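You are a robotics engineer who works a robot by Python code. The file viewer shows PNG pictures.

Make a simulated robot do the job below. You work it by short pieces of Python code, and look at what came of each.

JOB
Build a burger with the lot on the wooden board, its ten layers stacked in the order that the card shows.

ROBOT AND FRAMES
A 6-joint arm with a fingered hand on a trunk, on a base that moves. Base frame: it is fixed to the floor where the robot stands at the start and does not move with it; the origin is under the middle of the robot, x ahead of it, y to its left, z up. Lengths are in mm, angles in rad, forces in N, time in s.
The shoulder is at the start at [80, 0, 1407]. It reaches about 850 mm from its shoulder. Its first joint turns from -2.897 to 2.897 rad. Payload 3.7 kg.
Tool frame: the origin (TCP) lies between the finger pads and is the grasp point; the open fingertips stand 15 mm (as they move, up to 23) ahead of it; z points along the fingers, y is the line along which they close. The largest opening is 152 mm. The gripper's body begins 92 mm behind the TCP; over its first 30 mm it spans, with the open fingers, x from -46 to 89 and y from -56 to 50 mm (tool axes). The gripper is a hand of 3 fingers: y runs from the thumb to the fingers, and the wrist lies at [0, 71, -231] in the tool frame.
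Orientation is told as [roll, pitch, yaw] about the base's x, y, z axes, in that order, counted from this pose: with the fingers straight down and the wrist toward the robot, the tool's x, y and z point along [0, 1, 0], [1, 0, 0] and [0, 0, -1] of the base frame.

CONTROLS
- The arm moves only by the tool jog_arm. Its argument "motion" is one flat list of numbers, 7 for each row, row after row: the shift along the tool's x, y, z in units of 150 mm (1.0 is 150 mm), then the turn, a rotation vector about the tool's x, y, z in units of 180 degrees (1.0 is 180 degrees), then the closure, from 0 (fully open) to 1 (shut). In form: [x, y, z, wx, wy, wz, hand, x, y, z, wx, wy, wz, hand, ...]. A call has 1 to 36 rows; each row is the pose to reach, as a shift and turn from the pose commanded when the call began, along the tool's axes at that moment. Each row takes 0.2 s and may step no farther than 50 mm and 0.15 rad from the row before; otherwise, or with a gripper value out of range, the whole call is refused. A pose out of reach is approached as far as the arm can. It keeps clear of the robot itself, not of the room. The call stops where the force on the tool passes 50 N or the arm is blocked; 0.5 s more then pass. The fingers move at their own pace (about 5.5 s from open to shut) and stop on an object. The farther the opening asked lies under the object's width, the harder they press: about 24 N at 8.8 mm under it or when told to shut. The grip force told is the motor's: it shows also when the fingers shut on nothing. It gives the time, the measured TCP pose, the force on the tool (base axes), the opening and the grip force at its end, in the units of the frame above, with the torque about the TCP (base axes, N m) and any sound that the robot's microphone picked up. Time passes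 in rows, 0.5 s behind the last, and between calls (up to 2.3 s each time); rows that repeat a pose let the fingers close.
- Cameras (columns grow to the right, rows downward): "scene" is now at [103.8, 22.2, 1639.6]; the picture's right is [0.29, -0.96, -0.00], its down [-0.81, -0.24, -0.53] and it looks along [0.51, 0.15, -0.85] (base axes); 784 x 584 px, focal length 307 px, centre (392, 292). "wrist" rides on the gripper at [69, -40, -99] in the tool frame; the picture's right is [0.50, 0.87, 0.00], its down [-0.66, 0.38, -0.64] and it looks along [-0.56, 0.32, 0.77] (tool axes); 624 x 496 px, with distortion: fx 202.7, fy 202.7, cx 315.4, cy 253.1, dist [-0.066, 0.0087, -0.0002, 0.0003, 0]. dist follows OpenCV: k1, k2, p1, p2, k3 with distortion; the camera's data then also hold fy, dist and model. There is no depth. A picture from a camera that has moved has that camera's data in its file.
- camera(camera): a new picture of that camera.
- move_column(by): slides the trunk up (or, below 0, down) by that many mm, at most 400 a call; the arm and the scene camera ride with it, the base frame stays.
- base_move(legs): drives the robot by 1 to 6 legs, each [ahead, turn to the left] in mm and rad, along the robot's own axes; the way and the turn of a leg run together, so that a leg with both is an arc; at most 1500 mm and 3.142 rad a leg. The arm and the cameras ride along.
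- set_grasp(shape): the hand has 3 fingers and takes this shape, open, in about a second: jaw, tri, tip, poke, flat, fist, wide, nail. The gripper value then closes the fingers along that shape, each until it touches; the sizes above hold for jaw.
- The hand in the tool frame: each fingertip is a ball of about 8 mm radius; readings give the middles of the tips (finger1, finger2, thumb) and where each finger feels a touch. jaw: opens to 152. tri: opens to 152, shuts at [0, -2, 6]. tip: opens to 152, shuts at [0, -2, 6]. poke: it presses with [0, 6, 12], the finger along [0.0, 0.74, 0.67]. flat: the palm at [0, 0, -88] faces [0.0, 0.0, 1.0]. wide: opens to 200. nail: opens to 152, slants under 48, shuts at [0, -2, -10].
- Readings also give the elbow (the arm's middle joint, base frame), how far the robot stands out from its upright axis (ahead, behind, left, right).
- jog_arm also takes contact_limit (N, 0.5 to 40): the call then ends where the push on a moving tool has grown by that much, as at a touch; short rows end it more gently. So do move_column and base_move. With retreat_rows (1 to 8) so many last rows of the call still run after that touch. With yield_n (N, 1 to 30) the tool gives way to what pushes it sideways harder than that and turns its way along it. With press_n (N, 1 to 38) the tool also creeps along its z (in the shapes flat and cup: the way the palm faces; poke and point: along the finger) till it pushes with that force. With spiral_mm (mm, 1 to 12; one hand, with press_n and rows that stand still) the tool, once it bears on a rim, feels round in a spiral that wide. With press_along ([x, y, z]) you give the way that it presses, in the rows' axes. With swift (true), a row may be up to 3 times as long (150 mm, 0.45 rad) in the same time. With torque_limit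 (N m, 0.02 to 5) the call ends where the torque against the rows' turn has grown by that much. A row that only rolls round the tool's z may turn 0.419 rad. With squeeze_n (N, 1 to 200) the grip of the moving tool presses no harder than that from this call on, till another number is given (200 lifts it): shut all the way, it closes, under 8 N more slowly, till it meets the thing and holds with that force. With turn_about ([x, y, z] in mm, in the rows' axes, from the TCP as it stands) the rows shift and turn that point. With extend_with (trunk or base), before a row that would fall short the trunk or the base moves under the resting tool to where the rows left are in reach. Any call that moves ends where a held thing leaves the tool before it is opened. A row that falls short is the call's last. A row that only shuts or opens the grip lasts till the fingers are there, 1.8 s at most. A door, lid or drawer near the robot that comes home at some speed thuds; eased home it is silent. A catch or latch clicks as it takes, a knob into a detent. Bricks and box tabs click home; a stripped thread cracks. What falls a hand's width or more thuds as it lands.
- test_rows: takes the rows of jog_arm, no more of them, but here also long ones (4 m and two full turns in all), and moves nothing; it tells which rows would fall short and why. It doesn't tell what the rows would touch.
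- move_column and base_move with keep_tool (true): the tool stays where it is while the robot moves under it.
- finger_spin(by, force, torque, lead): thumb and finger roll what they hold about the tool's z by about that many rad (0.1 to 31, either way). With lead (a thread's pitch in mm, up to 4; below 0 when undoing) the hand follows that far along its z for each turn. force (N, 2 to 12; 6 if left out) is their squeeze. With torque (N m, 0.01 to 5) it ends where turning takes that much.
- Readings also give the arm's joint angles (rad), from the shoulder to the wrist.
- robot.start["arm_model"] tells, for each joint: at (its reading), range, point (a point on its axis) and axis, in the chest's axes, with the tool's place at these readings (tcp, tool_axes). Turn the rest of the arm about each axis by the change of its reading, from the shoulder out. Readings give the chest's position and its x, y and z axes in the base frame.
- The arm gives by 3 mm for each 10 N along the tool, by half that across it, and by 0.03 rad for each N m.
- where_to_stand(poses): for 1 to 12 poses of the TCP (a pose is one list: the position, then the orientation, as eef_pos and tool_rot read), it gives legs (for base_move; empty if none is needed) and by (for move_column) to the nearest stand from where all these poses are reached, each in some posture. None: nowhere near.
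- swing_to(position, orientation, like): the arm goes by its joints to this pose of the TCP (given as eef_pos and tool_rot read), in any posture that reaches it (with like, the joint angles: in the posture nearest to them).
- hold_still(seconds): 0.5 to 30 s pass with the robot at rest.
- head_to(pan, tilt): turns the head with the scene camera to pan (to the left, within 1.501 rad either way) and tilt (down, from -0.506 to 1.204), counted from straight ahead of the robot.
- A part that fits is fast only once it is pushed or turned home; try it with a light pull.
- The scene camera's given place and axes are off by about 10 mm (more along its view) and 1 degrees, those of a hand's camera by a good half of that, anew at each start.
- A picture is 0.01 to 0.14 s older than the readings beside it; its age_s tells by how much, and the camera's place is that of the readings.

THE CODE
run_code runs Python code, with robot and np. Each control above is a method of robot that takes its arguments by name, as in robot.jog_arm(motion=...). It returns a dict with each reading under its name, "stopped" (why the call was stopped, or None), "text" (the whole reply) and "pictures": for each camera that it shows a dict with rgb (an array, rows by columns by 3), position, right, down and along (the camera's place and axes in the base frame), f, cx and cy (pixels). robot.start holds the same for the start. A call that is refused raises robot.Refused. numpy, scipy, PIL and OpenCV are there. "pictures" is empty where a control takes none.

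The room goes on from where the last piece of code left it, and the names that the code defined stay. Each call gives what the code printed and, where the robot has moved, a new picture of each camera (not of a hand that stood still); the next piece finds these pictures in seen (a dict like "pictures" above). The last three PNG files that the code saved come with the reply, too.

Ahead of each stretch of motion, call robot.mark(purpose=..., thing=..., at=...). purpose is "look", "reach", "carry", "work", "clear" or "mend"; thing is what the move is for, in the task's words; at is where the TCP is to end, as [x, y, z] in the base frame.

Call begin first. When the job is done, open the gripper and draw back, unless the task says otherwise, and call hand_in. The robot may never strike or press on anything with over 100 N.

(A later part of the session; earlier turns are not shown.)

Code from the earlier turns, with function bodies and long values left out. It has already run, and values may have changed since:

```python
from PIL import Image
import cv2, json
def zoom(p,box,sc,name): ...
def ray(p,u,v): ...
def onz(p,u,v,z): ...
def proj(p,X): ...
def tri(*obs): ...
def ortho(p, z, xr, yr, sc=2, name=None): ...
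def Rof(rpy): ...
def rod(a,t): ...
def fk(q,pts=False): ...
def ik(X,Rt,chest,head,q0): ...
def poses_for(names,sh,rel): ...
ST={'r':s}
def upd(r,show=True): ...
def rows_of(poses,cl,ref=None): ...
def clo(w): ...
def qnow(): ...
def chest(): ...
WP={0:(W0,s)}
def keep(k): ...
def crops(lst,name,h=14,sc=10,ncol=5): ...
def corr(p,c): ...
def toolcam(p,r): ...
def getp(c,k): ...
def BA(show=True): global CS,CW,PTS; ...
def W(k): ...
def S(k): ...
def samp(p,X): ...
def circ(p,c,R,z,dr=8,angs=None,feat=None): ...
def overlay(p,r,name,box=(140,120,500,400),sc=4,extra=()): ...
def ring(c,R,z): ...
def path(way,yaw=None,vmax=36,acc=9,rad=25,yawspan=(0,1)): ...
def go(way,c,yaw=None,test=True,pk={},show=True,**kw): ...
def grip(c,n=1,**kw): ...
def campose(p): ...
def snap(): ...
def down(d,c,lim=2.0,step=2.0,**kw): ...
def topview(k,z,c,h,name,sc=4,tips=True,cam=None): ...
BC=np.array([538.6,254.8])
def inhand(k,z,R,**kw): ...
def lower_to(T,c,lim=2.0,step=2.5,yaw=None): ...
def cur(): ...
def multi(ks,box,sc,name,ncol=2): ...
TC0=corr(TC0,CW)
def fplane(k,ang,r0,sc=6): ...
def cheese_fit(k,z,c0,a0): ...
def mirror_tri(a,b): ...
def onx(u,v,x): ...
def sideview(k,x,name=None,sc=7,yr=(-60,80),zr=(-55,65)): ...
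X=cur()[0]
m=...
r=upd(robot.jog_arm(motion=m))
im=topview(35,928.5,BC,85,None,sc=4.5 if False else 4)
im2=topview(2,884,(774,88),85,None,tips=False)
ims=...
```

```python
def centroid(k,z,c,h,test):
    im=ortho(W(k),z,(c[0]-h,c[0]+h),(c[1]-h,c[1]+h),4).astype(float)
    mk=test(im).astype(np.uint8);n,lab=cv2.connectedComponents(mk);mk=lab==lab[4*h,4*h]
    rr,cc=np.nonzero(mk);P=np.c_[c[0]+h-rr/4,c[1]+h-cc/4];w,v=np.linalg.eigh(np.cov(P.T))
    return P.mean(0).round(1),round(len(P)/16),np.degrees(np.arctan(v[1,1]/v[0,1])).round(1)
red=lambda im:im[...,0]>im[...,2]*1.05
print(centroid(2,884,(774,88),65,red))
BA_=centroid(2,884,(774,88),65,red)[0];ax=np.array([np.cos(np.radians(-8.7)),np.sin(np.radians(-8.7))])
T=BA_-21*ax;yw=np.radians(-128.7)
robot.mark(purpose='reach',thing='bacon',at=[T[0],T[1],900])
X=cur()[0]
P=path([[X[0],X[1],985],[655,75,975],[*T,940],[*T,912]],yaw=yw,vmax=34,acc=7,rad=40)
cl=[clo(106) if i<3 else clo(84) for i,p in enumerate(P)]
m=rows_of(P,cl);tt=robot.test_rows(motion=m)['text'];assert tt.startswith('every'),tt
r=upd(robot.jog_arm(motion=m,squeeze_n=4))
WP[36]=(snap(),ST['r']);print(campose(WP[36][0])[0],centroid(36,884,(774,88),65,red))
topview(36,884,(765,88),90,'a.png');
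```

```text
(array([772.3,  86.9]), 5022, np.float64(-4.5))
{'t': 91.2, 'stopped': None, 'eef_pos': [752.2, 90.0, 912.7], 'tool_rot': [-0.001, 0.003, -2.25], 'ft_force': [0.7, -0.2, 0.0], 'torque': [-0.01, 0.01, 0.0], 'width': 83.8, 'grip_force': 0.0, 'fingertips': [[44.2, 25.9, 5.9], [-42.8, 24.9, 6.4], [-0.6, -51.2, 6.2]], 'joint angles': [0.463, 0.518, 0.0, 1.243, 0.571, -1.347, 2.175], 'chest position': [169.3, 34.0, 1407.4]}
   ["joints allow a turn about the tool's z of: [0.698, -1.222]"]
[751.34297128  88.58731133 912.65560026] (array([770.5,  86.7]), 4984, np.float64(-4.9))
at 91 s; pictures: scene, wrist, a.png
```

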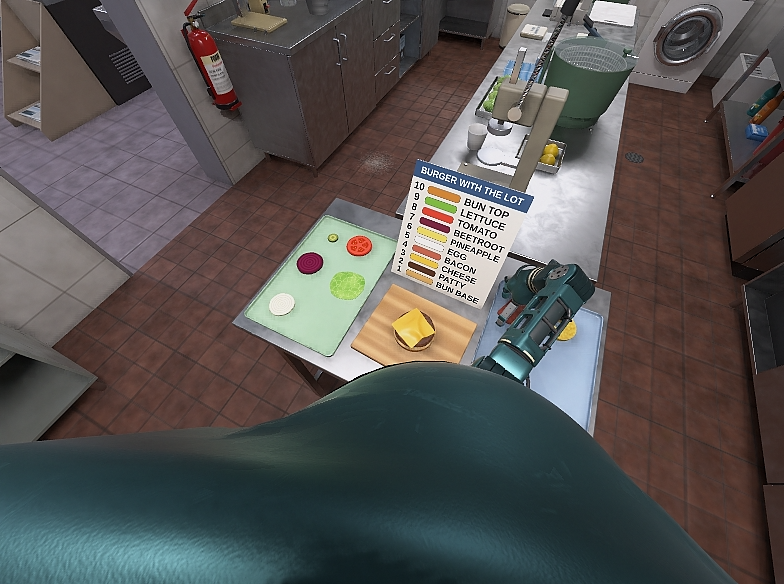

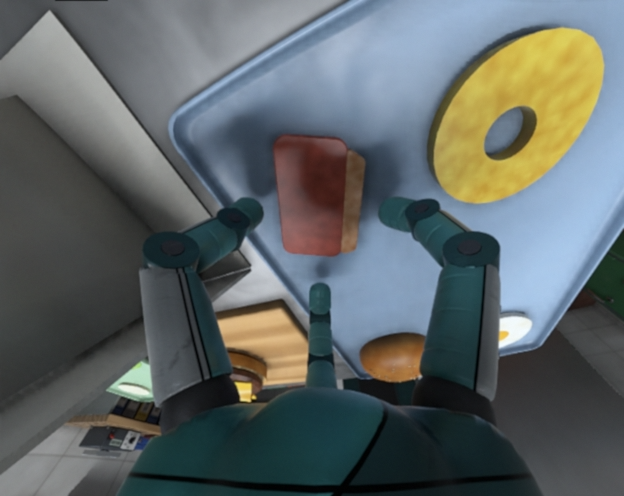

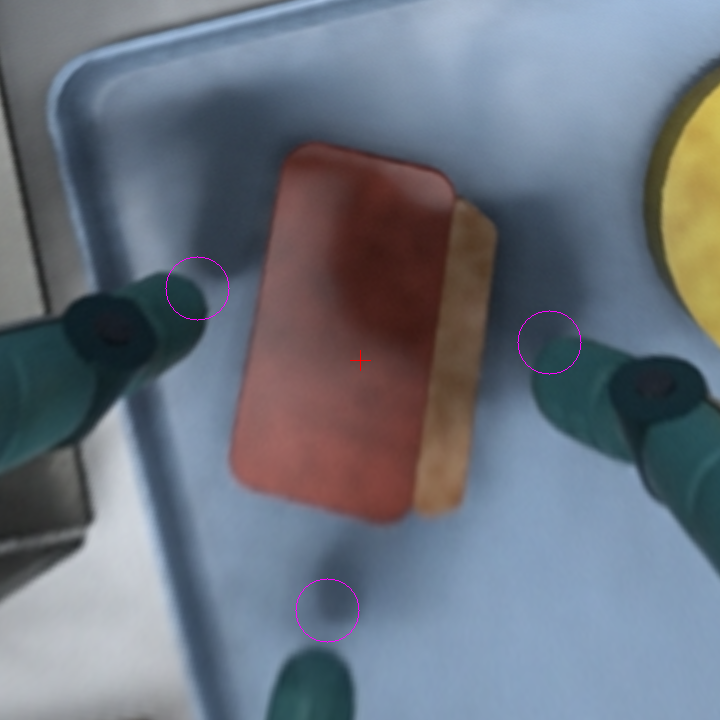

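```python
def slide(d,c,steps=(0.35,0.72,1.0),**kw):
    X,R=cur();Rt=Rof([0,0,ST['r']['tool_rot'][2]]);d=np.array(d,float)
    return upd(robot.jog_arm(motion=rows_of([(X+np.r_[d[:2]*min(1,f*1.4),d[2]*f],Rt) for f in steps],c),**kw))
X=cur()[0]
slide([*(-2*ax+1.0*np.array([-ax[1],ax[0]])),901-X[2]],clo(84))
m=[0,0,0,0,0,0,clo(84)]*3
for w in (78,73,68,58): m+=[0,0,0,0,0,0,clo(w)]
r=upd(robot.jog_arm(motion=m,press_n=3,squeeze_n=4))
WP[37]=(snap(),ST['r'])
multi([36,37],(210,115,440,320),4,'a.png')
```

```text
{'t': 92.1, 'stopped': None, 'eef_pos': [750.9, 92.1, 899.4], 'tool_rot': [-0.001, 0.003, -2.25], 'ft_force': [0.6, 0.1, -0.9], 'torque': [-0.02, -0.03, -0.01], 'width': 83.8, 'grip_force': 0.0, 'fingertips': [[44.2, 25.9, 5.9], [-42.8, 24.9, 6.4], [-0.6, -51.2, 6.2]], 'joint angles': [0.461, 0.515, 0.0, 1.203, 0.576, -1.311, 2.152], 'chest position': [169.4, 34.2, 1407.4]}
   ["joints allow a turn about the tool's z of: [0.698, -1.047]"]
{'t': 95.0, 'stopped': None, 'eef_pos': [752.1, 91.0, 898.9], 'tool_rot': [0.002, 0.005, -2.249], 'ft_force': [1.5, 0.0, 2.5], 'torque': [-0.02, 0.0, -0.01], 'width': 61.2, 'grip_force': 4.2, 'fingertips': [[31.8, 18.7, 4.4], [-28.5, 16.5, 5.7], [0.3, -39.4, 5.3]], 'joint angles': [0.459, 0.513, 0.0, 1.199, 0.576, -1.304, 2.149], 'chest position': [169.1, 34.1, 1407.4]}
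   ['mean force: [0.12, -0.29, 2.58]', 'touch: [[29.6, 16.2, 10.6], -, [1.6, -35.3, 10.4]]', "joints allow a turn about the tool's z of: [0.698, -1.047]"]
at 95 s; pictures: scene, wrist, a.png
```

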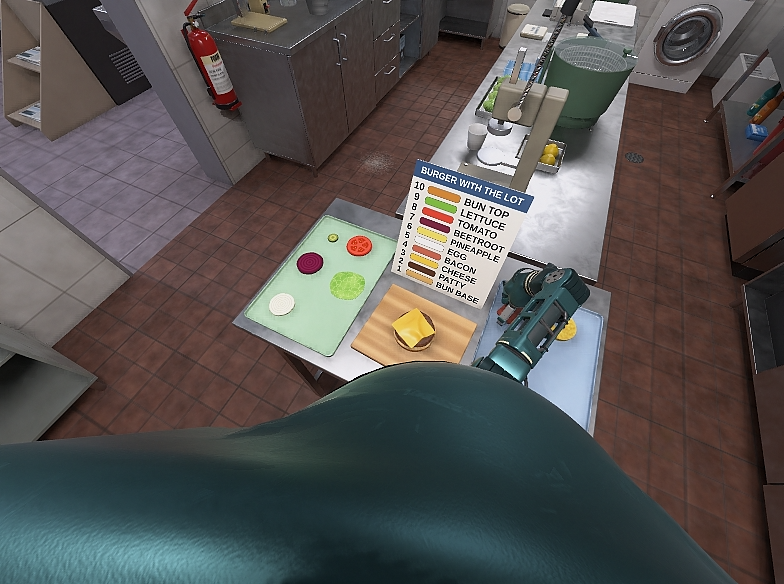

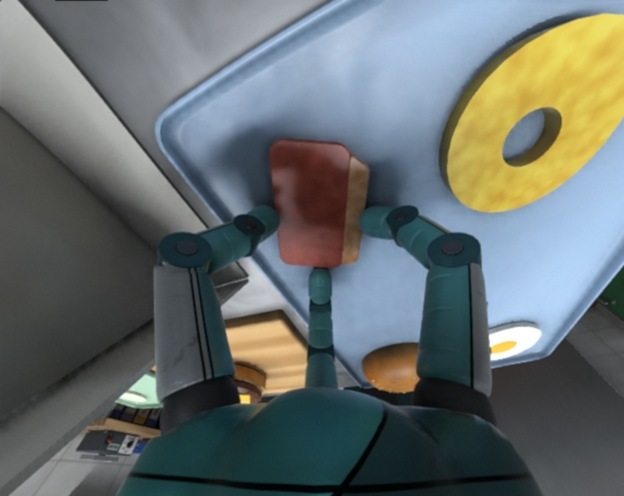

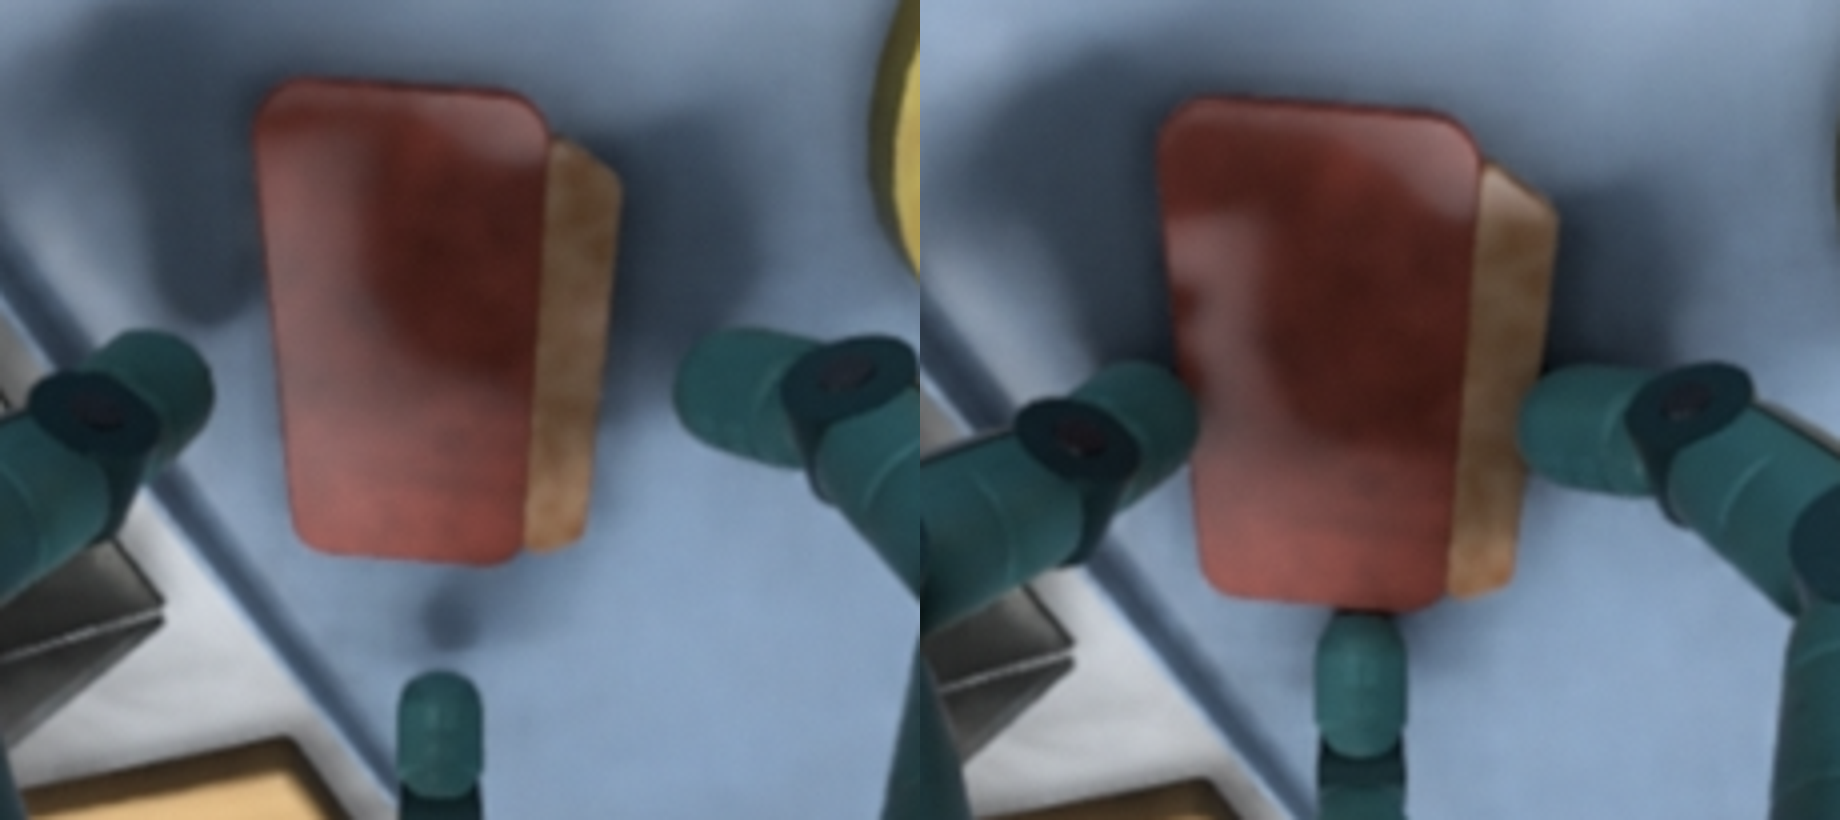

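```python
robot.mark(purpose='carry',thing='bacon',at=[BC[0]-20,BC[1],949])
m=[]
for d in(2,5,10,16,22,26): m+=[0,0,-d/150,0,0,0,clo(58)]
r=upd(robot.jog_arm(motion=m))
WP[38]=(snap(),ST['r'])
multi([37,38],(210,115,440,320),4,'a.png')
```

```text
{'t': 96.6, 'stopped': 'stopped in row 6: the held thing left the tool; the commanded pose is now the measured one', 'eef_pos': [749.9, 91.3, 923.8], 'tool_rot': [0.0, 0.003, -2.25], 'ft_force': [-0.9, -0.1, 0.6], 'torque': [0.01, 0.02, -0.02], 'width': 56.0, 'grip_force': 0.0, 'fingertips': [[32.0, 18.3, 7.2], [-31.9, 17.8, 5.2], [0.0, -37.0, 5.6]], 'joint angles': [0.461, 0.513, 0.0, 1.295, 0.565, -1.388, 2.203], 'chest position': [169.5, 34.2, 1407.4]}
   ["joints allow a turn about the tool's z of: [0.698, -1.396]", 'stopped in row 6: the held thing left the tool; the commanded pose is now the measured one']
at 97 s; pictures: scene, wrist, a.png
```

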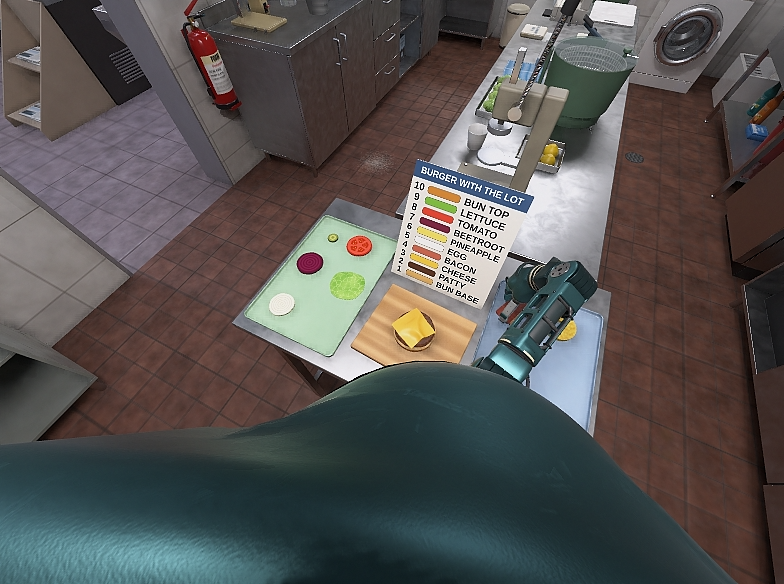

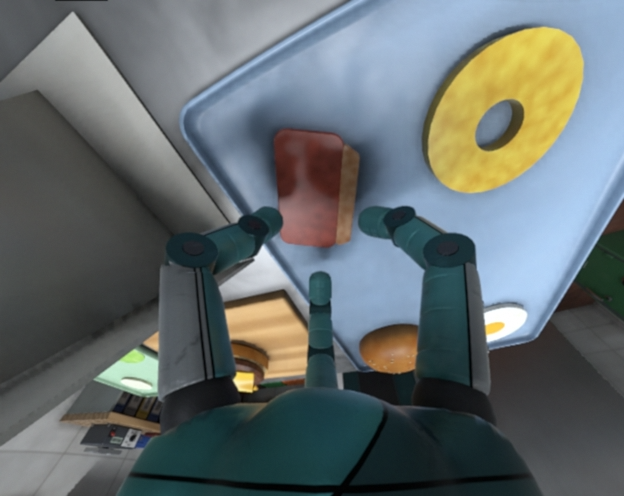

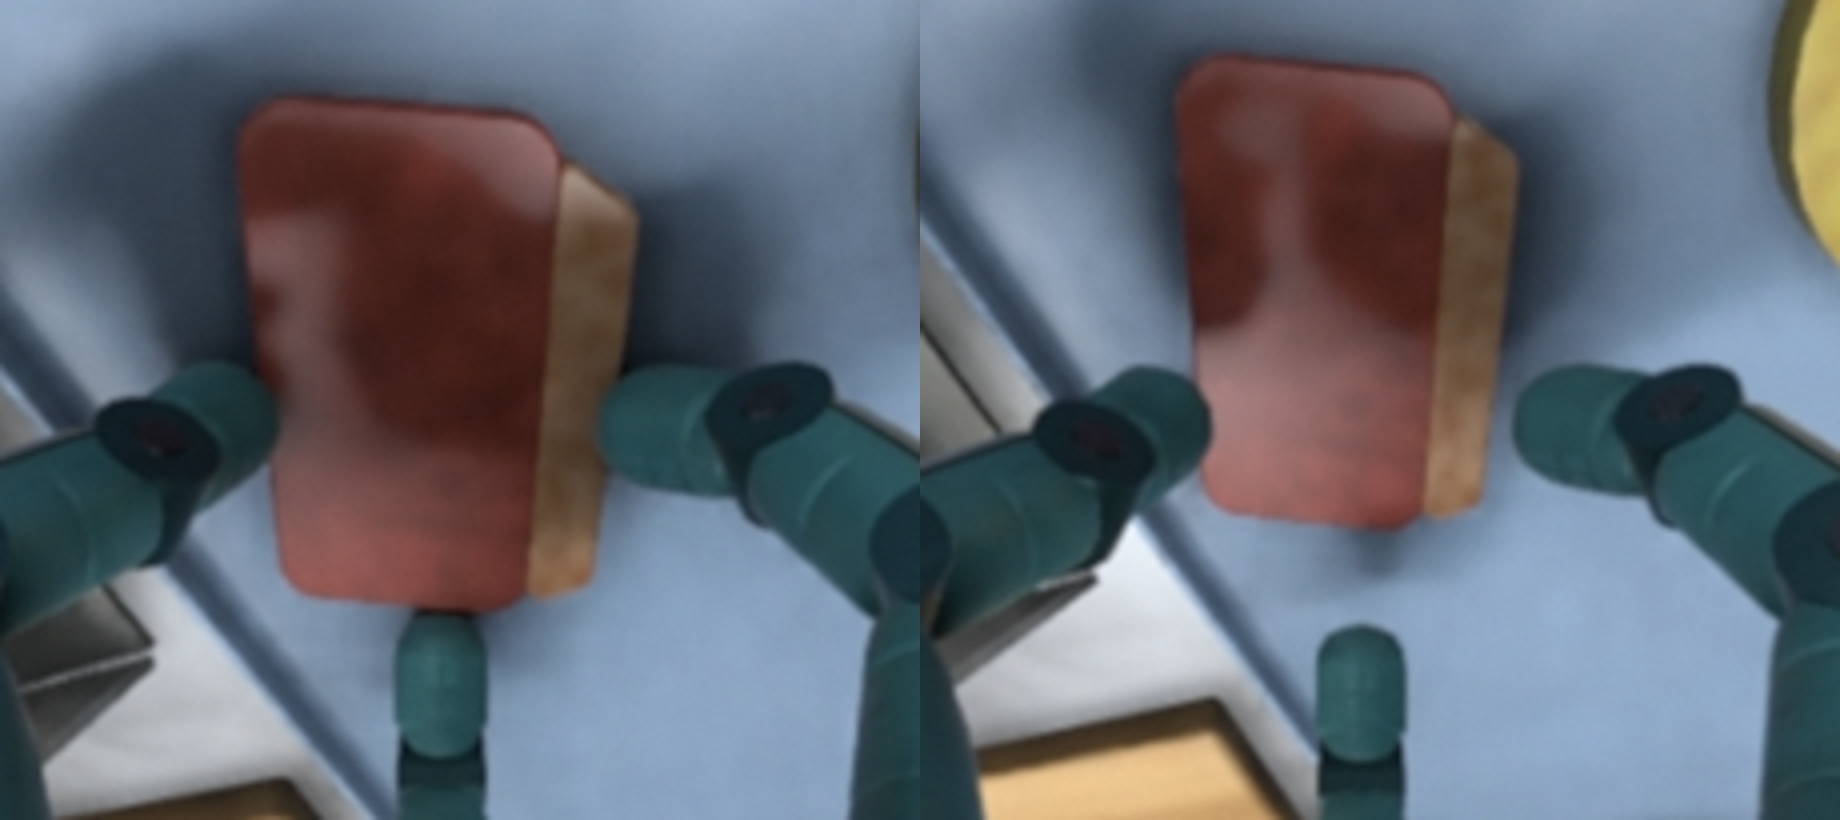

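```python
robot.mark(purpose='mend',thing='bacon',at=[752,91,895])
r=upd(robot.set_grasp(shape='nail'))
r=grip(clo(76),2)
WP[39]=(snap(),ST['r'])
def fplane(k,ang,r0,sc=7,zr=(-55,35),w=(-30,50)):
    rs=np.arange(r0+w[0],r0+w[1],1/sc);zs=np.arange(*zr,1/sc)
    Z,Rr=np.meshgrid(zs,rs,indexing='ij');X=np.c_[Rr.ravel()*np.cos(ang),Rr.ravel()*np.sin(ang),Z.ravel()]
    uv=(proj(TC0,X)-0.5).astype(np.float32)
    im=cv2.remap(np.ascontiguousarray(WP[k][0]['rgb']),uv[:,0].reshape(Z.shape),uv[:,1].reshape(Z.shape),cv2.INTER_CUBIC)
    im=(255*(im/255.)**0.7).astype(np.uint8)
    for z in(-20,0,20):cv2.line(im,(0,(z-zr[0])*sc),(2000,(z-zr[0])*sc),(255,0,255),1)
    cv2.line(im,(-w[0]*sc,0),(-w[0]*sc,2000),(255,0,255),1)
    return im
Image.fromarray(np.hstack([fplane(39,a,46) for a in(-np.pi/2,np.pi/6)])).save('b.png')
multi([38,39],(190,115,450,340),3,'a.png')
```

```text
{'t': 97.5, 'stopped': None, 'eef_pos': [750.1, 91.3, 923.8], 'tool_rot': [0.0, 0.003, -2.25], 'ft_force': [0.0, -0.1, 0.0], 'torque': [0.01, 0.02, 0.04], 'width': 139.9, 'grip_force': 0.0, 'fingertips': [[69.5, 40.0, 6.7], [-68.3, 39.7, 7.2], [0.5, -81.7, 7.5]], 'joint angles': [0.461, 0.515, 0.0, 1.295, 0.565, -1.388, 2.203], 'chest position': [169.5, 34.1, 1407.4]}
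{'t': 99.9, 'stopped': None, 'eef_pos': [750.1, 91.3, 923.7], 'tool_rot': [0.0, 0.003, -2.25], 'ft_force': [-1.0, 0.8, -0.5], 'torque': [0.0, 0.02, -0.01], 'width': 75.6, 'grip_force': 0.1, 'fingertips': [[39.3, 22.7, 6.0], [-39.9, 23.6, 5.6], [0.6, -45.6, 6.7]], 'joint angles': [0.461, 0.515, 0.0, 1.295, 0.565, -1.388, 2.203], 'chest position': [169.5, 34.1, 1407.4]}
   ['mean force: [-0.04, -0.03, -0.18]', "joints allow a turn about the tool's z of: [0.698, -1.396]"]
at 100 s; pictures: scene, wrist, b.png, a.png
```

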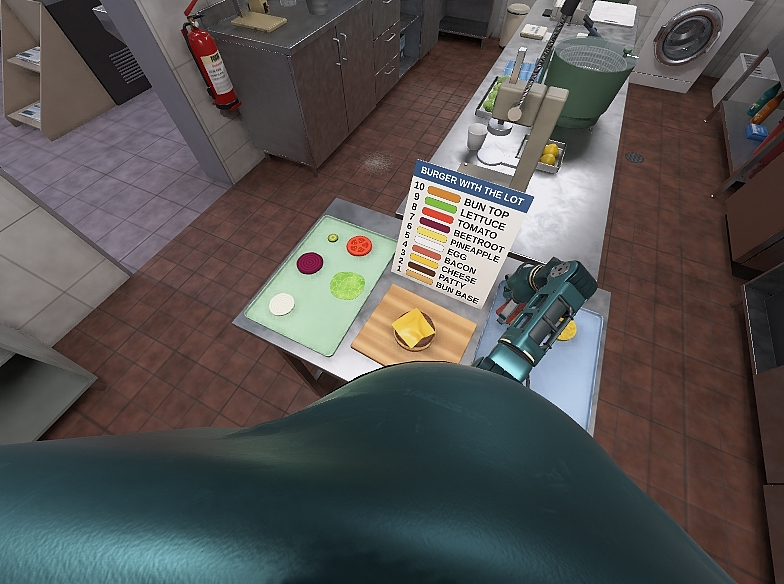

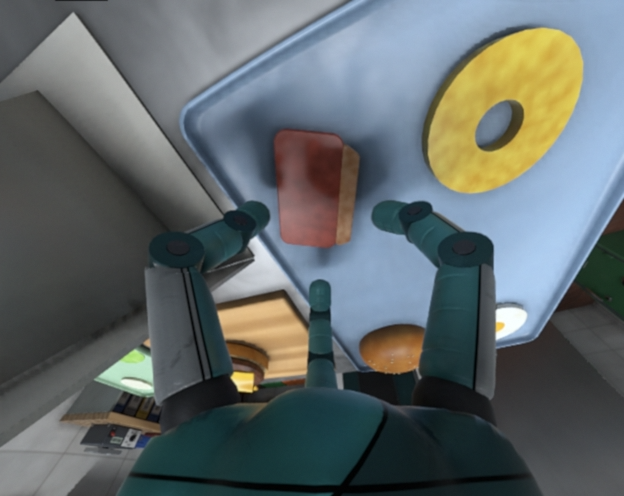

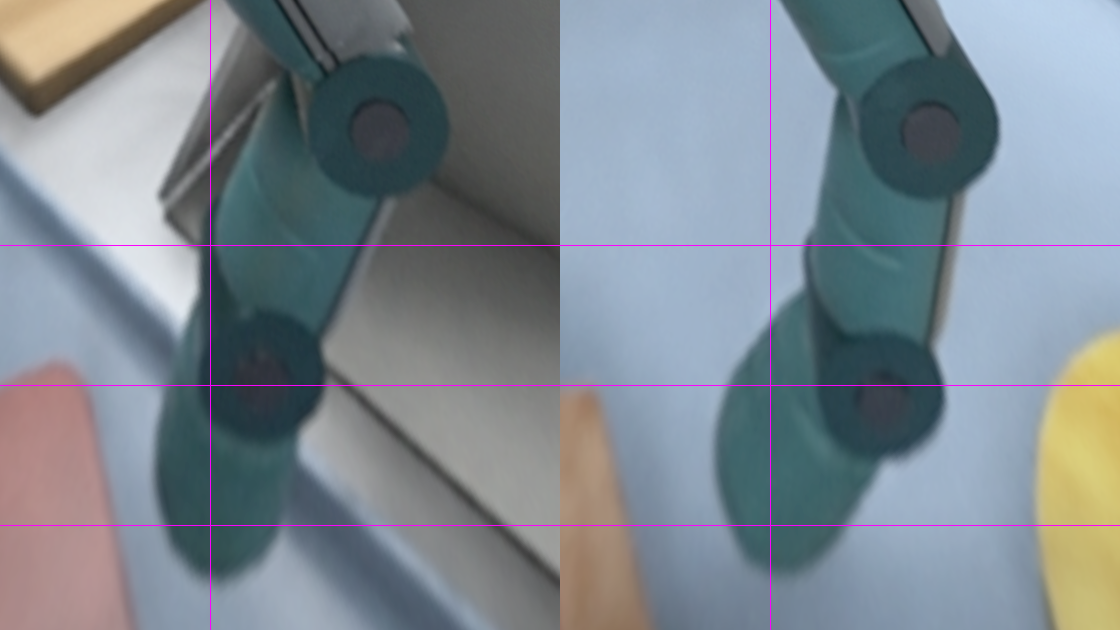

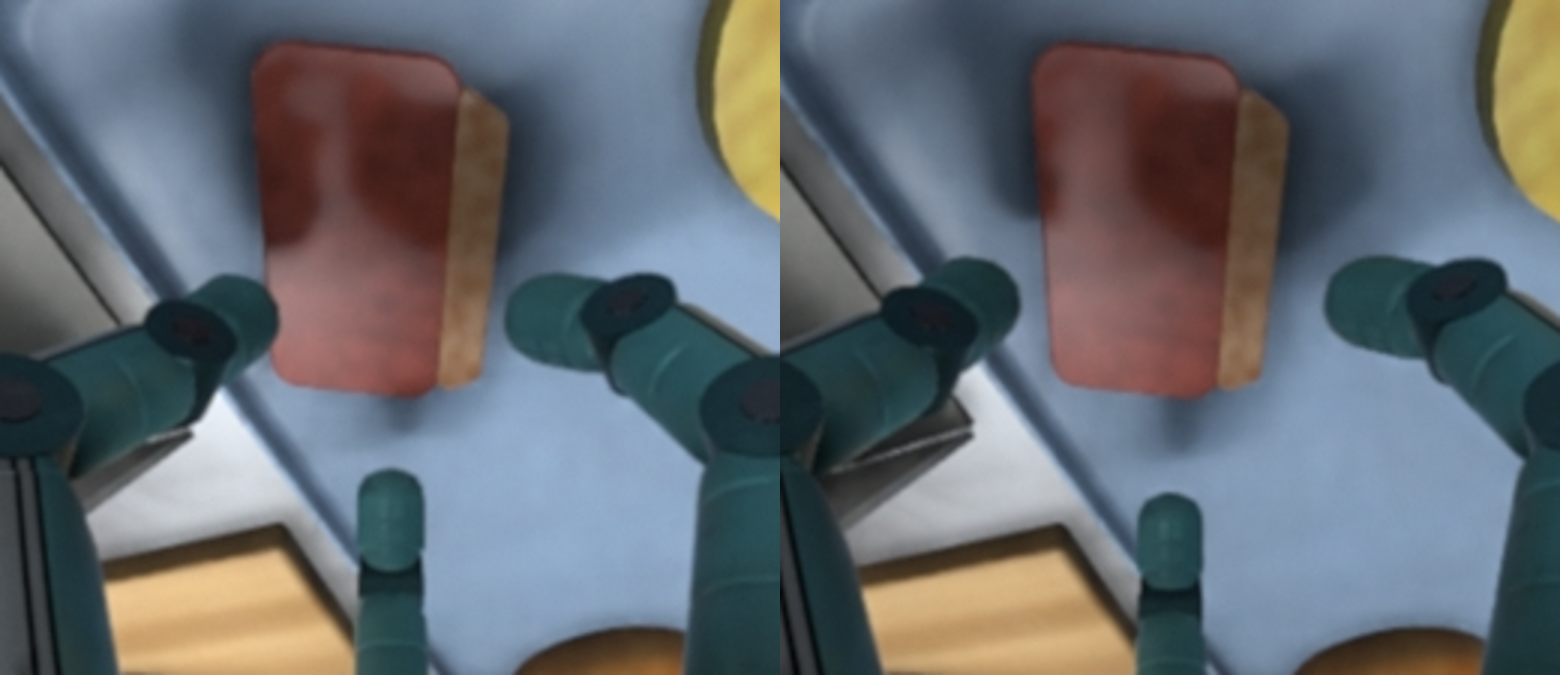

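```python
Xc=campose(WP[39][0])[0];cb=centroid(39,884,(770,88),65,red);print(Xc,cb)
d=cb[0]-20*ax-Xc[:2];print(d)
X=cur()[0];Rt=Rof([0,0,-2.25])
P=[(np.r_[X[:2]+d*min(1,(i+1)/2),z],Rt) for i,z in enumerate((919,914,910,907,904.5,902,900,898))]
r=upd(robot.jog_arm(motion=rows_of(P,clo(76)),contact_limit=2))
r=upd(robot.jog_arm(motion=[0,0,0,0,0,0,clo(76)]*3,press_n=4));print(cur()[0])
WP[40]=(snap(),ST['r'])
```

```text
[749.86620848  91.39163153 923.75320955] (array([770.4,  91.8]), 4975, np.float64(-6.3))
[0.76391378 3.43358488]
{'t': 102.4, 'stopped': "stopped in row 8: the force on the tool changed by as much as was asked; the commanded pose now lies on the row's line, as far along as the tool got", 'eef_pos': [751.7, 95.1, 899.7], 'tool_rot': [0.0, 0.003, -2.25], 'ft_force': [1.1, 0.8, 0.4], 'torque': [-0.02, 0.01, 0.02], 'width': 76.5, 'grip_force': 0.0, 'fingertips': [[39.3, 22.7, 6.0], [-39.9, 23.6, 5.6], [0.6, -45.6, 6.7]], 'joint angles': [0.452, 0.511, 0.0, 1.206, 0.574, -1.307, 2.159], 'chest position': [169.4, 34.1, 1407.4]}
   ["joints allow a turn about the tool's z of: [0.698, -1.222]", "stopped in row 8: the force on the tool changed by as much as was asked; the commanded pose now lies on the row's line, as far along as the tool got"]
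{'t': 103.4, 'stopped': None, 'eef_pos': [751.8, 95.1, 899.6], 'tool_rot': [-0.002, 0.001, -2.25], 'ft_force': [-0.7, 0.4, 6.1], 'torque': [-0.04, 0.13, 0.01], 'width': 76.5, 'grip_force': 0.1, 'fingertips': [[39.3, 22.7, 6.0], [-39.9, 23.6, 5.6], [0.6, -45.6, 6.7]], 'joint angles': [0.452, 0.517, 0.0, 1.199, 0.574, -1.306, 2.159], 'chest position': [168.9, 34.0, 1407.4]}
   ['mean force: [-0.23, -0.24, 3.89]', 'touch: [[40.7, 24.2, 15.3], [-39.7, 23.9, 15.5], -]', "joints allow a turn about the tool's z of: [0.698, -1.047]"]
[750.30486657  93.89012642 899.86226486]
at 103 s; pictures: scene, wrist
```

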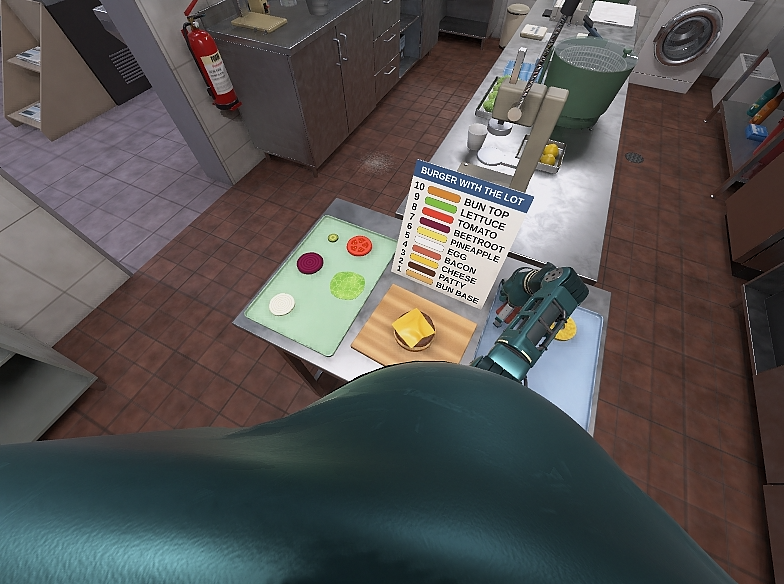

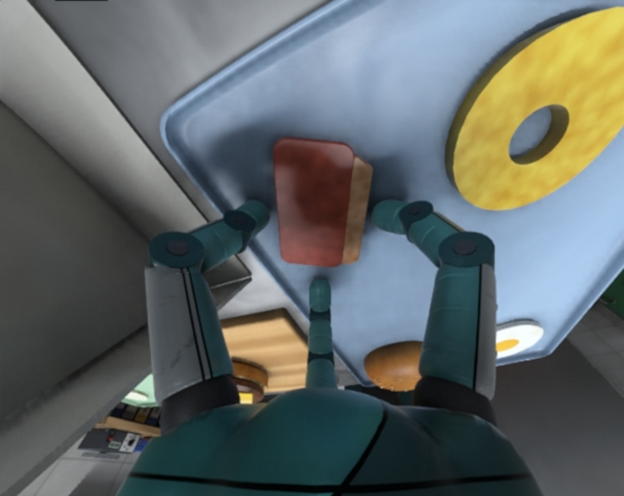

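```python
w_=np.array([-0.036,-0.031,0])/np.pi
m=[0,0,0,*(w_*0.5),clo(76)]+[0,0,0,*w_,clo(76)]*4
r=upd(robot.jog_arm(motion=[float(v) for v in m],press_n=8));print(cur()[0])
```

```text
{'t': 104.7, 'stopped': None, 'eef_pos': [751.3, 94.8, 899.7], 'tool_rot': [-0.023, -0.028, -2.252], 'ft_force': [0.1, 0.4, 8.3], 'torque': [0.01, -0.28, 0.01], 'width': 75.6, 'grip_force': 0.0, 'fingertips': [[39.3, 22.7, 6.0], [-40.5, 23.2, 7.0], [0.6, -45.6, 6.7]], 'joint angles': [0.447, 0.55, 0.0, 1.145, 0.557, -1.316, 2.175], 'chest position': [169.4, 32.7, 1407.4]}
   ['mean force: [-0.05, -0.3, 7.76]', 'touch: [[41.8, 19.1, 15.3], -, [5.0, -50.0, 15.6]]', "joints allow a turn about the tool's z of: [0.698, -0.873]"]
[751.79780019  94.09964799 900.50358608]
at 105 s; pictures: scene, wrist
```

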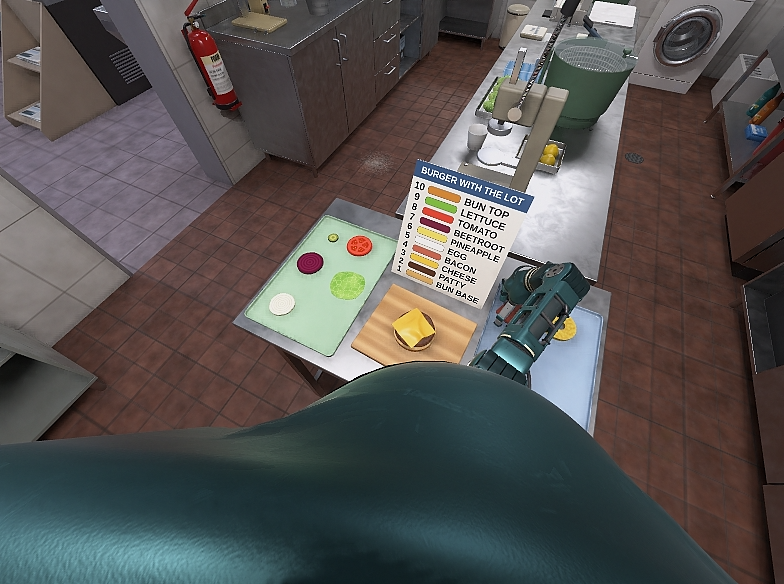

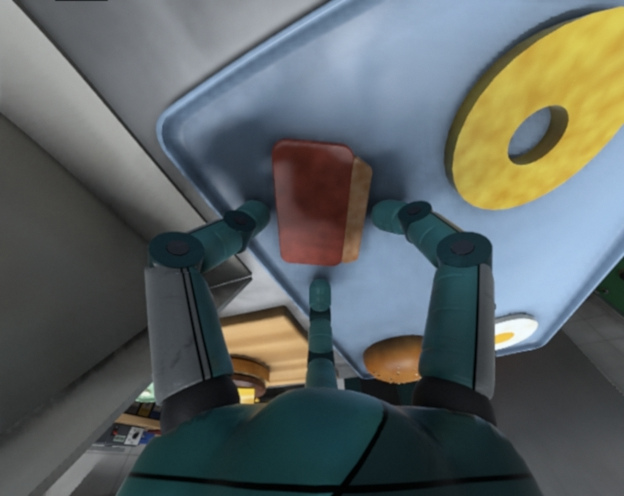

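```python
keep(41)
r=upd(robot.jog_arm(motion=[0,0,0,0,0,0,clo(72),0,0,0,0,0,0,clo(68)]+[0,0,0,0,0,0,clo(68)],press_n=5,squeeze_n=4));print(cur()[0])
WP[42]=(snap(),ST['r'])
r=upd(robot.jog_arm(motion=[0,0,0,0,0,0,clo(64)]*2,press_n=5));print(cur()[0])
WP[43]=(snap(),ST['r'])
multi([41,42,43],(190,115,450,340),3,'a.png')
```

```text
{'t': 105.5, 'stopped': None, 'eef_pos': [751.1, 95.1, 899.2], 'tool_rot': [-0.03, -0.028, -2.249], 'ft_force': [1.6, 0.3, 3.2], 'torque': [0.07, -0.14, -0.02], 'width': 70.4, 'grip_force': 4.1, 'fingertips': [[32.0, 19.4, 3.8], [-32.4, 18.8, 4.9], [0.6, -41.1, 4.8]], 'joint angles': [0.449, 0.55, 0.0, 1.147, 0.56, -1.321, 2.175], 'chest position': [170.7, 34.2, 1406.0]}
   ['mean force: [0.77, 0.3, 5.55]', 'touch: [[30.0, 14.0, 10.3], -, [4.4, -41.2, 13.5]]', "joints allow a turn about the tool's z of: [0.698, -0.873]"]
[750.64184347  94.06149133 899.98209051]
{'t': 106.4, 'stopped': None, 'eef_pos': [751.1, 95.0, 898.7], 'tool_rot': [-0.03, -0.028, -2.249], 'ft_force': [0.7, 1.9, 4.4], 'torque': [0.04, -0.12, -0.02], 'width': 69.5, 'grip_force': 4.6, 'fingertips': [[32.4, 18.0, 3.9], [-31.4, 18.0, 4.2], [0.1, -40.5, 4.5]], 'joint angles': [0.449, 0.552, 0.0, 1.141, 0.562, -1.319, 2.171], 'chest position': [170.6, 34.3, 1406.1]}
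   ['mean force: [0.91, 0.75, 4.45]', 'touch: [[30.5, 14.9, 9.2], -, [4.0, -41.6, 11.3]]', "joints allow a turn about the tool's z of: [0.698, -0.873]"]
[750.39563058  93.89132257 899.56961167]
at 106 s; pictures: scene, wrist, a.png
```

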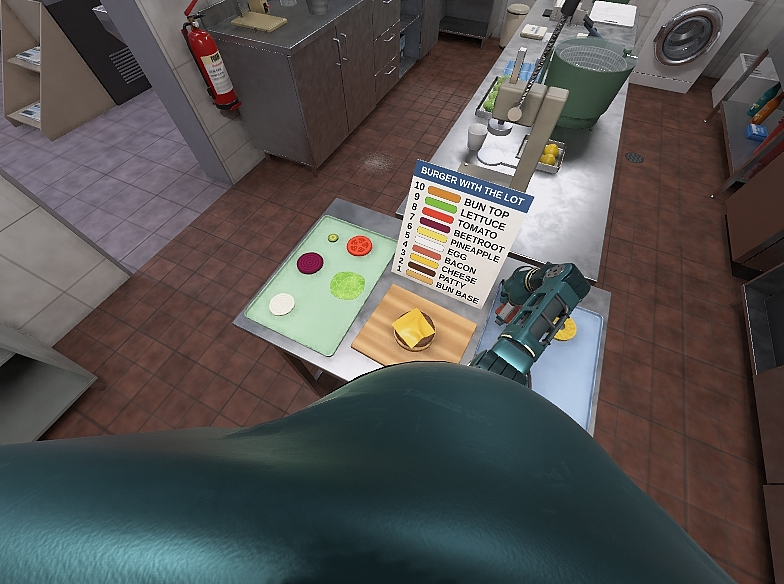

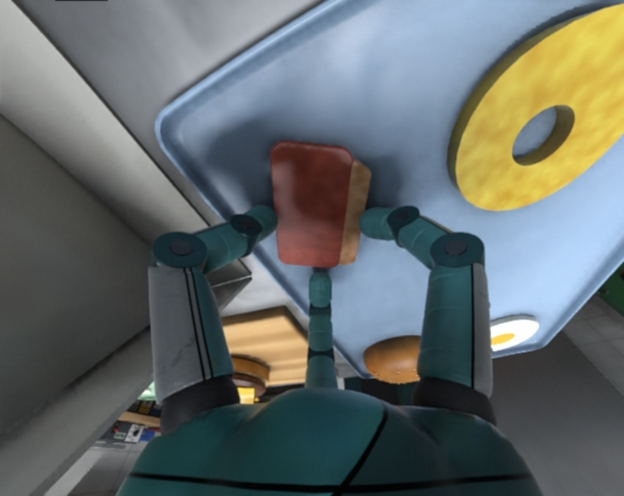

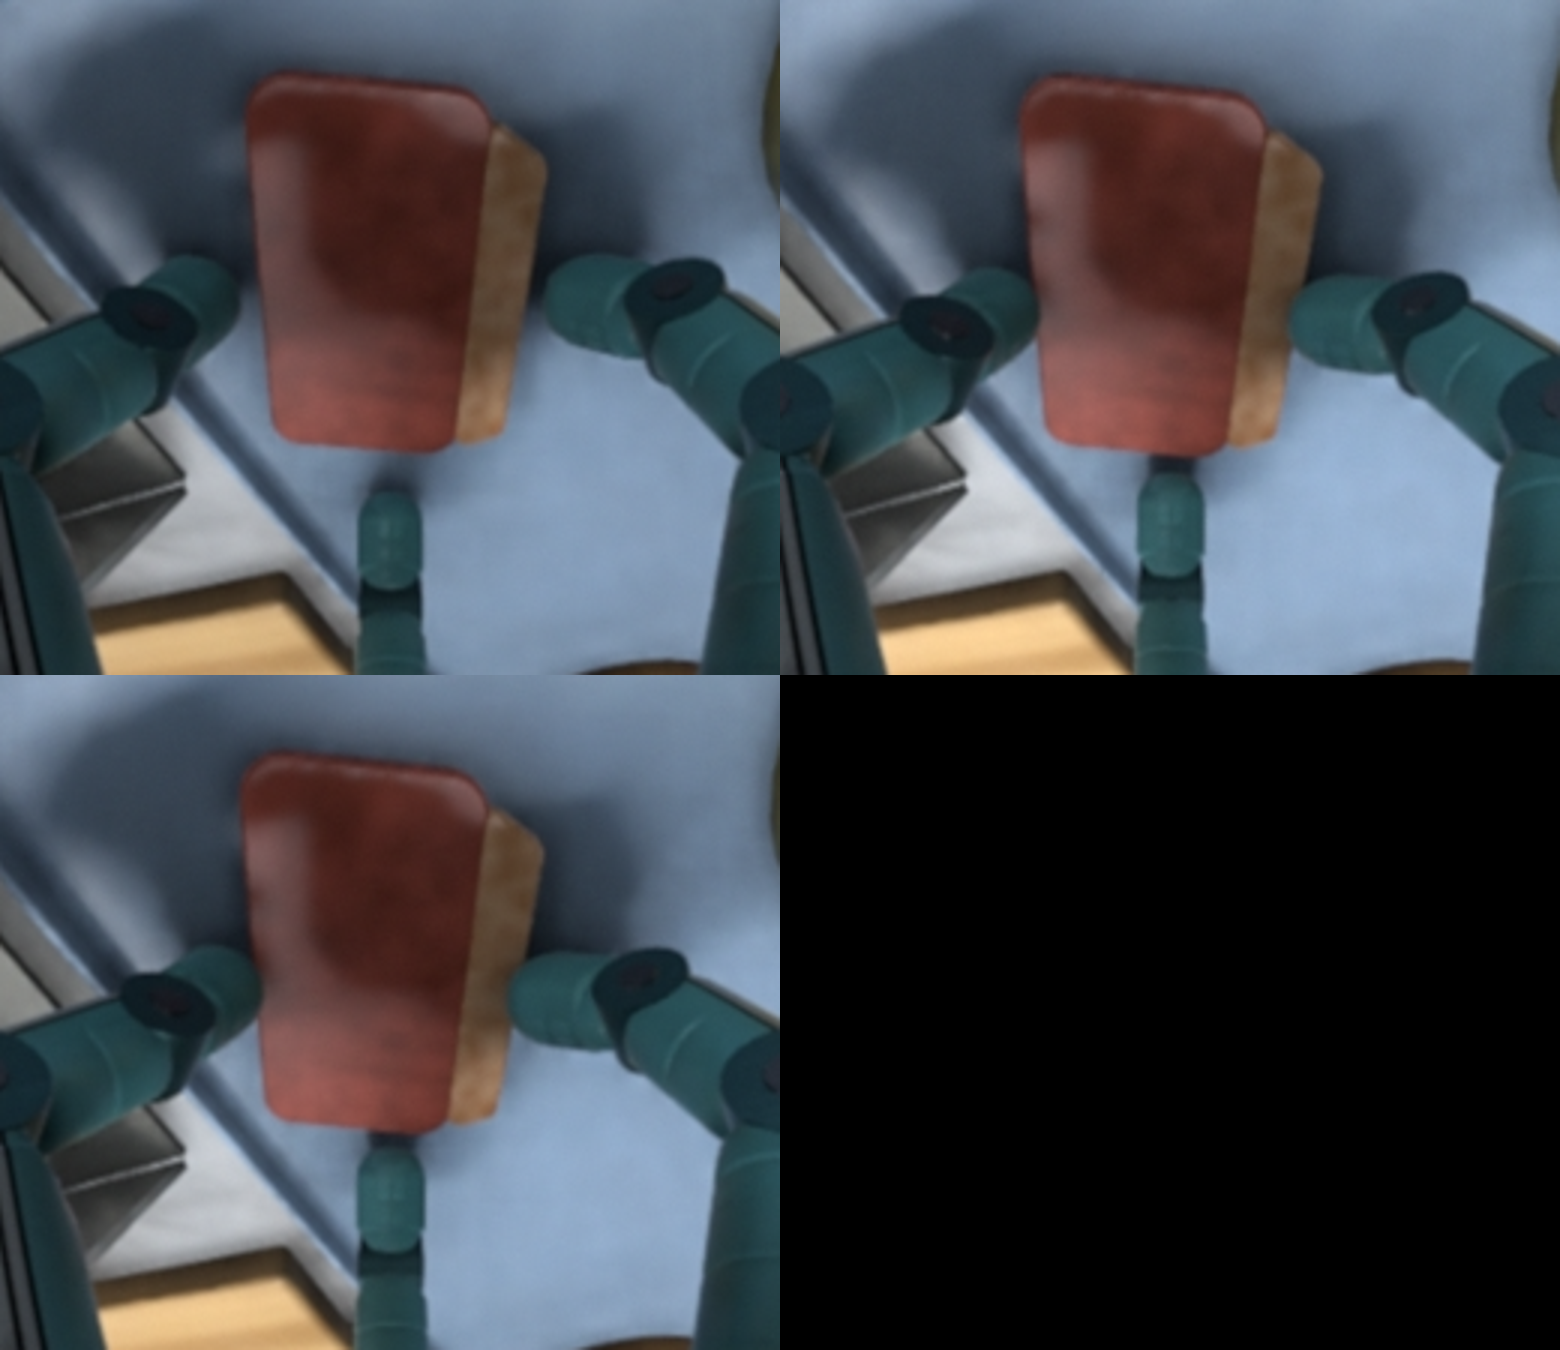

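```python
m=[]
for d in(1.5,3,4.5,6,8): m+=[0,0,-d/150,0,0,0,clo(60)]
r=upd(robot.jog_arm(motion=m));print(cur()[0])
WP[44]=(snap(),ST['r'])
multi([43,44],(190,115,450,340),3,'a.png')
```

```text
{'t': 107.9, 'stopped': 'stopped in row 5: the held thing left the tool; the commanded pose is now the measured one', 'eef_pos': [751.1, 95.4, 905.2], 'tool_rot': [-0.033, -0.035, -2.251], 'ft_force': [-0.3, -0.1, -0.5], 'torque': [-0.01, -0.01, 0.0], 'width': 66.4, 'grip_force': 0.2, 'fingertips': [[33.1, 19.2, 1.8], [-34.1, 20.1, 2.0], [-0.8, -40.1, 2.0]], 'joint angles': [0.445, 0.553, 0.0, 1.159, 0.553, -1.34, 2.189], 'chest position': [171.1, 34.1, 1406.1]}
   ["joints allow a turn about the tool's z of: [0.698, -1.047]", 'stopped in row 5: the held thing left the tool; the commanded pose is now the measured one']
[750.74148215  94.70762893 904.96168195]
at 108 s; pictures: scene, wrist, a.png
```

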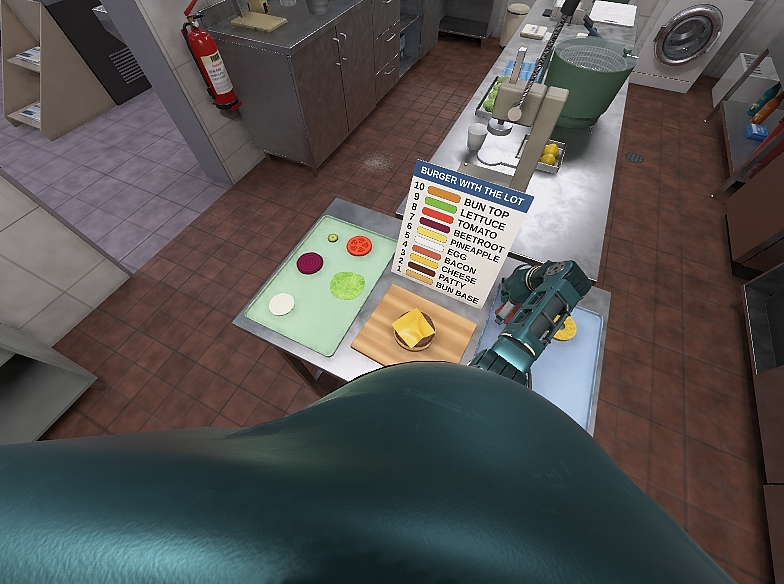

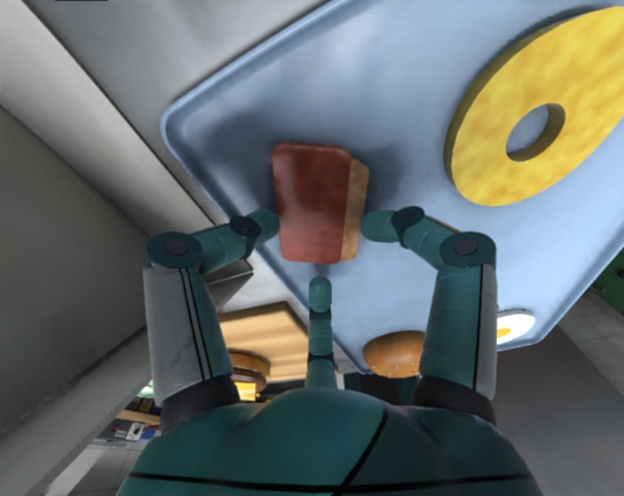

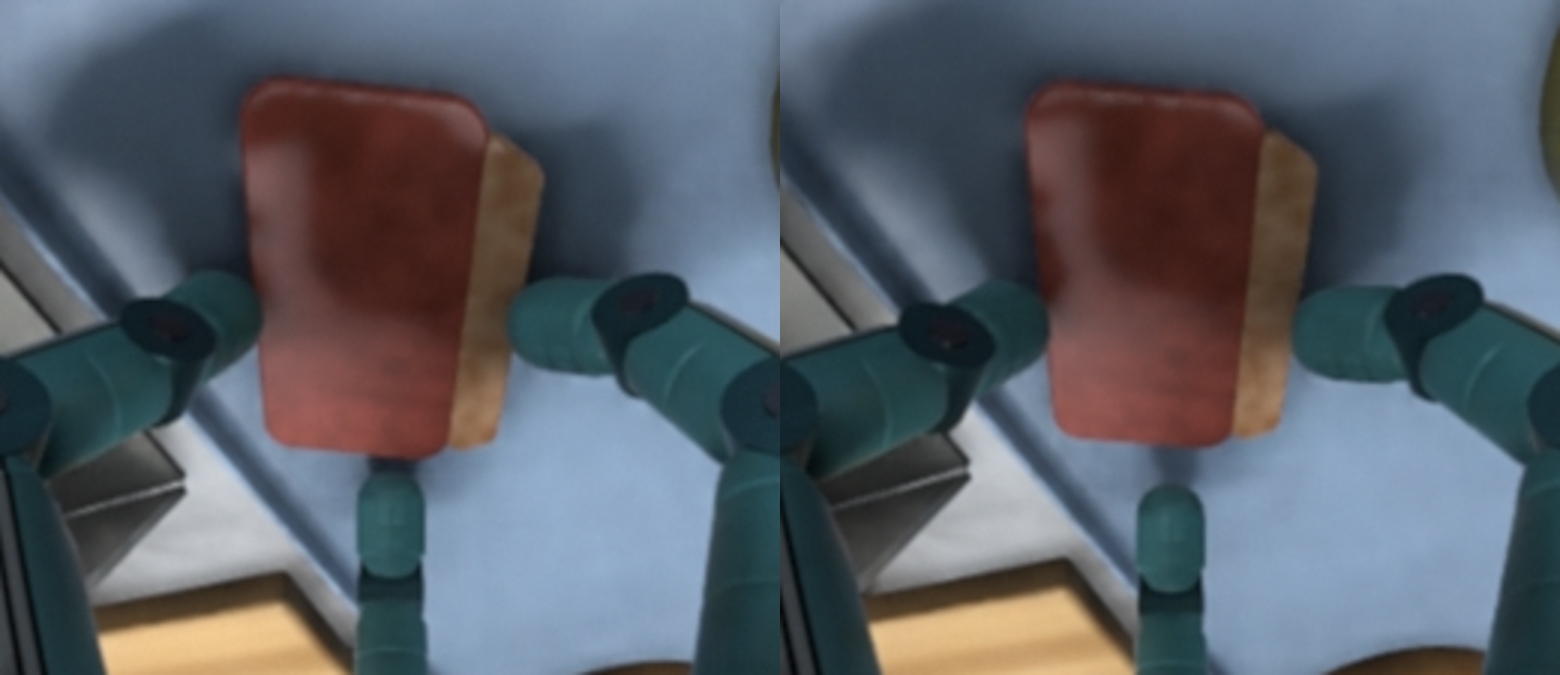

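```python
keep(45)
ks=[(3,68),(38,37),(39,46),(44,39)]
Image.fromarray(np.vstack([np.hstack([fplane(k,a,r0,sc=6,zr=(-45,35),w=(-20,45)) for k,r0 in ks]) for a in(-np.pi/2,np.pi/6)])).save('a.png')
print(centroid(45,884,(770,90),65,red),campose(WP[45][0])[0])
```

```text
(array([766.1,  92.5]), 5063, np.float64(-6.1)) [750.49932929  94.25155103 904.80624588]
at 108 s; pictures: a.png
```

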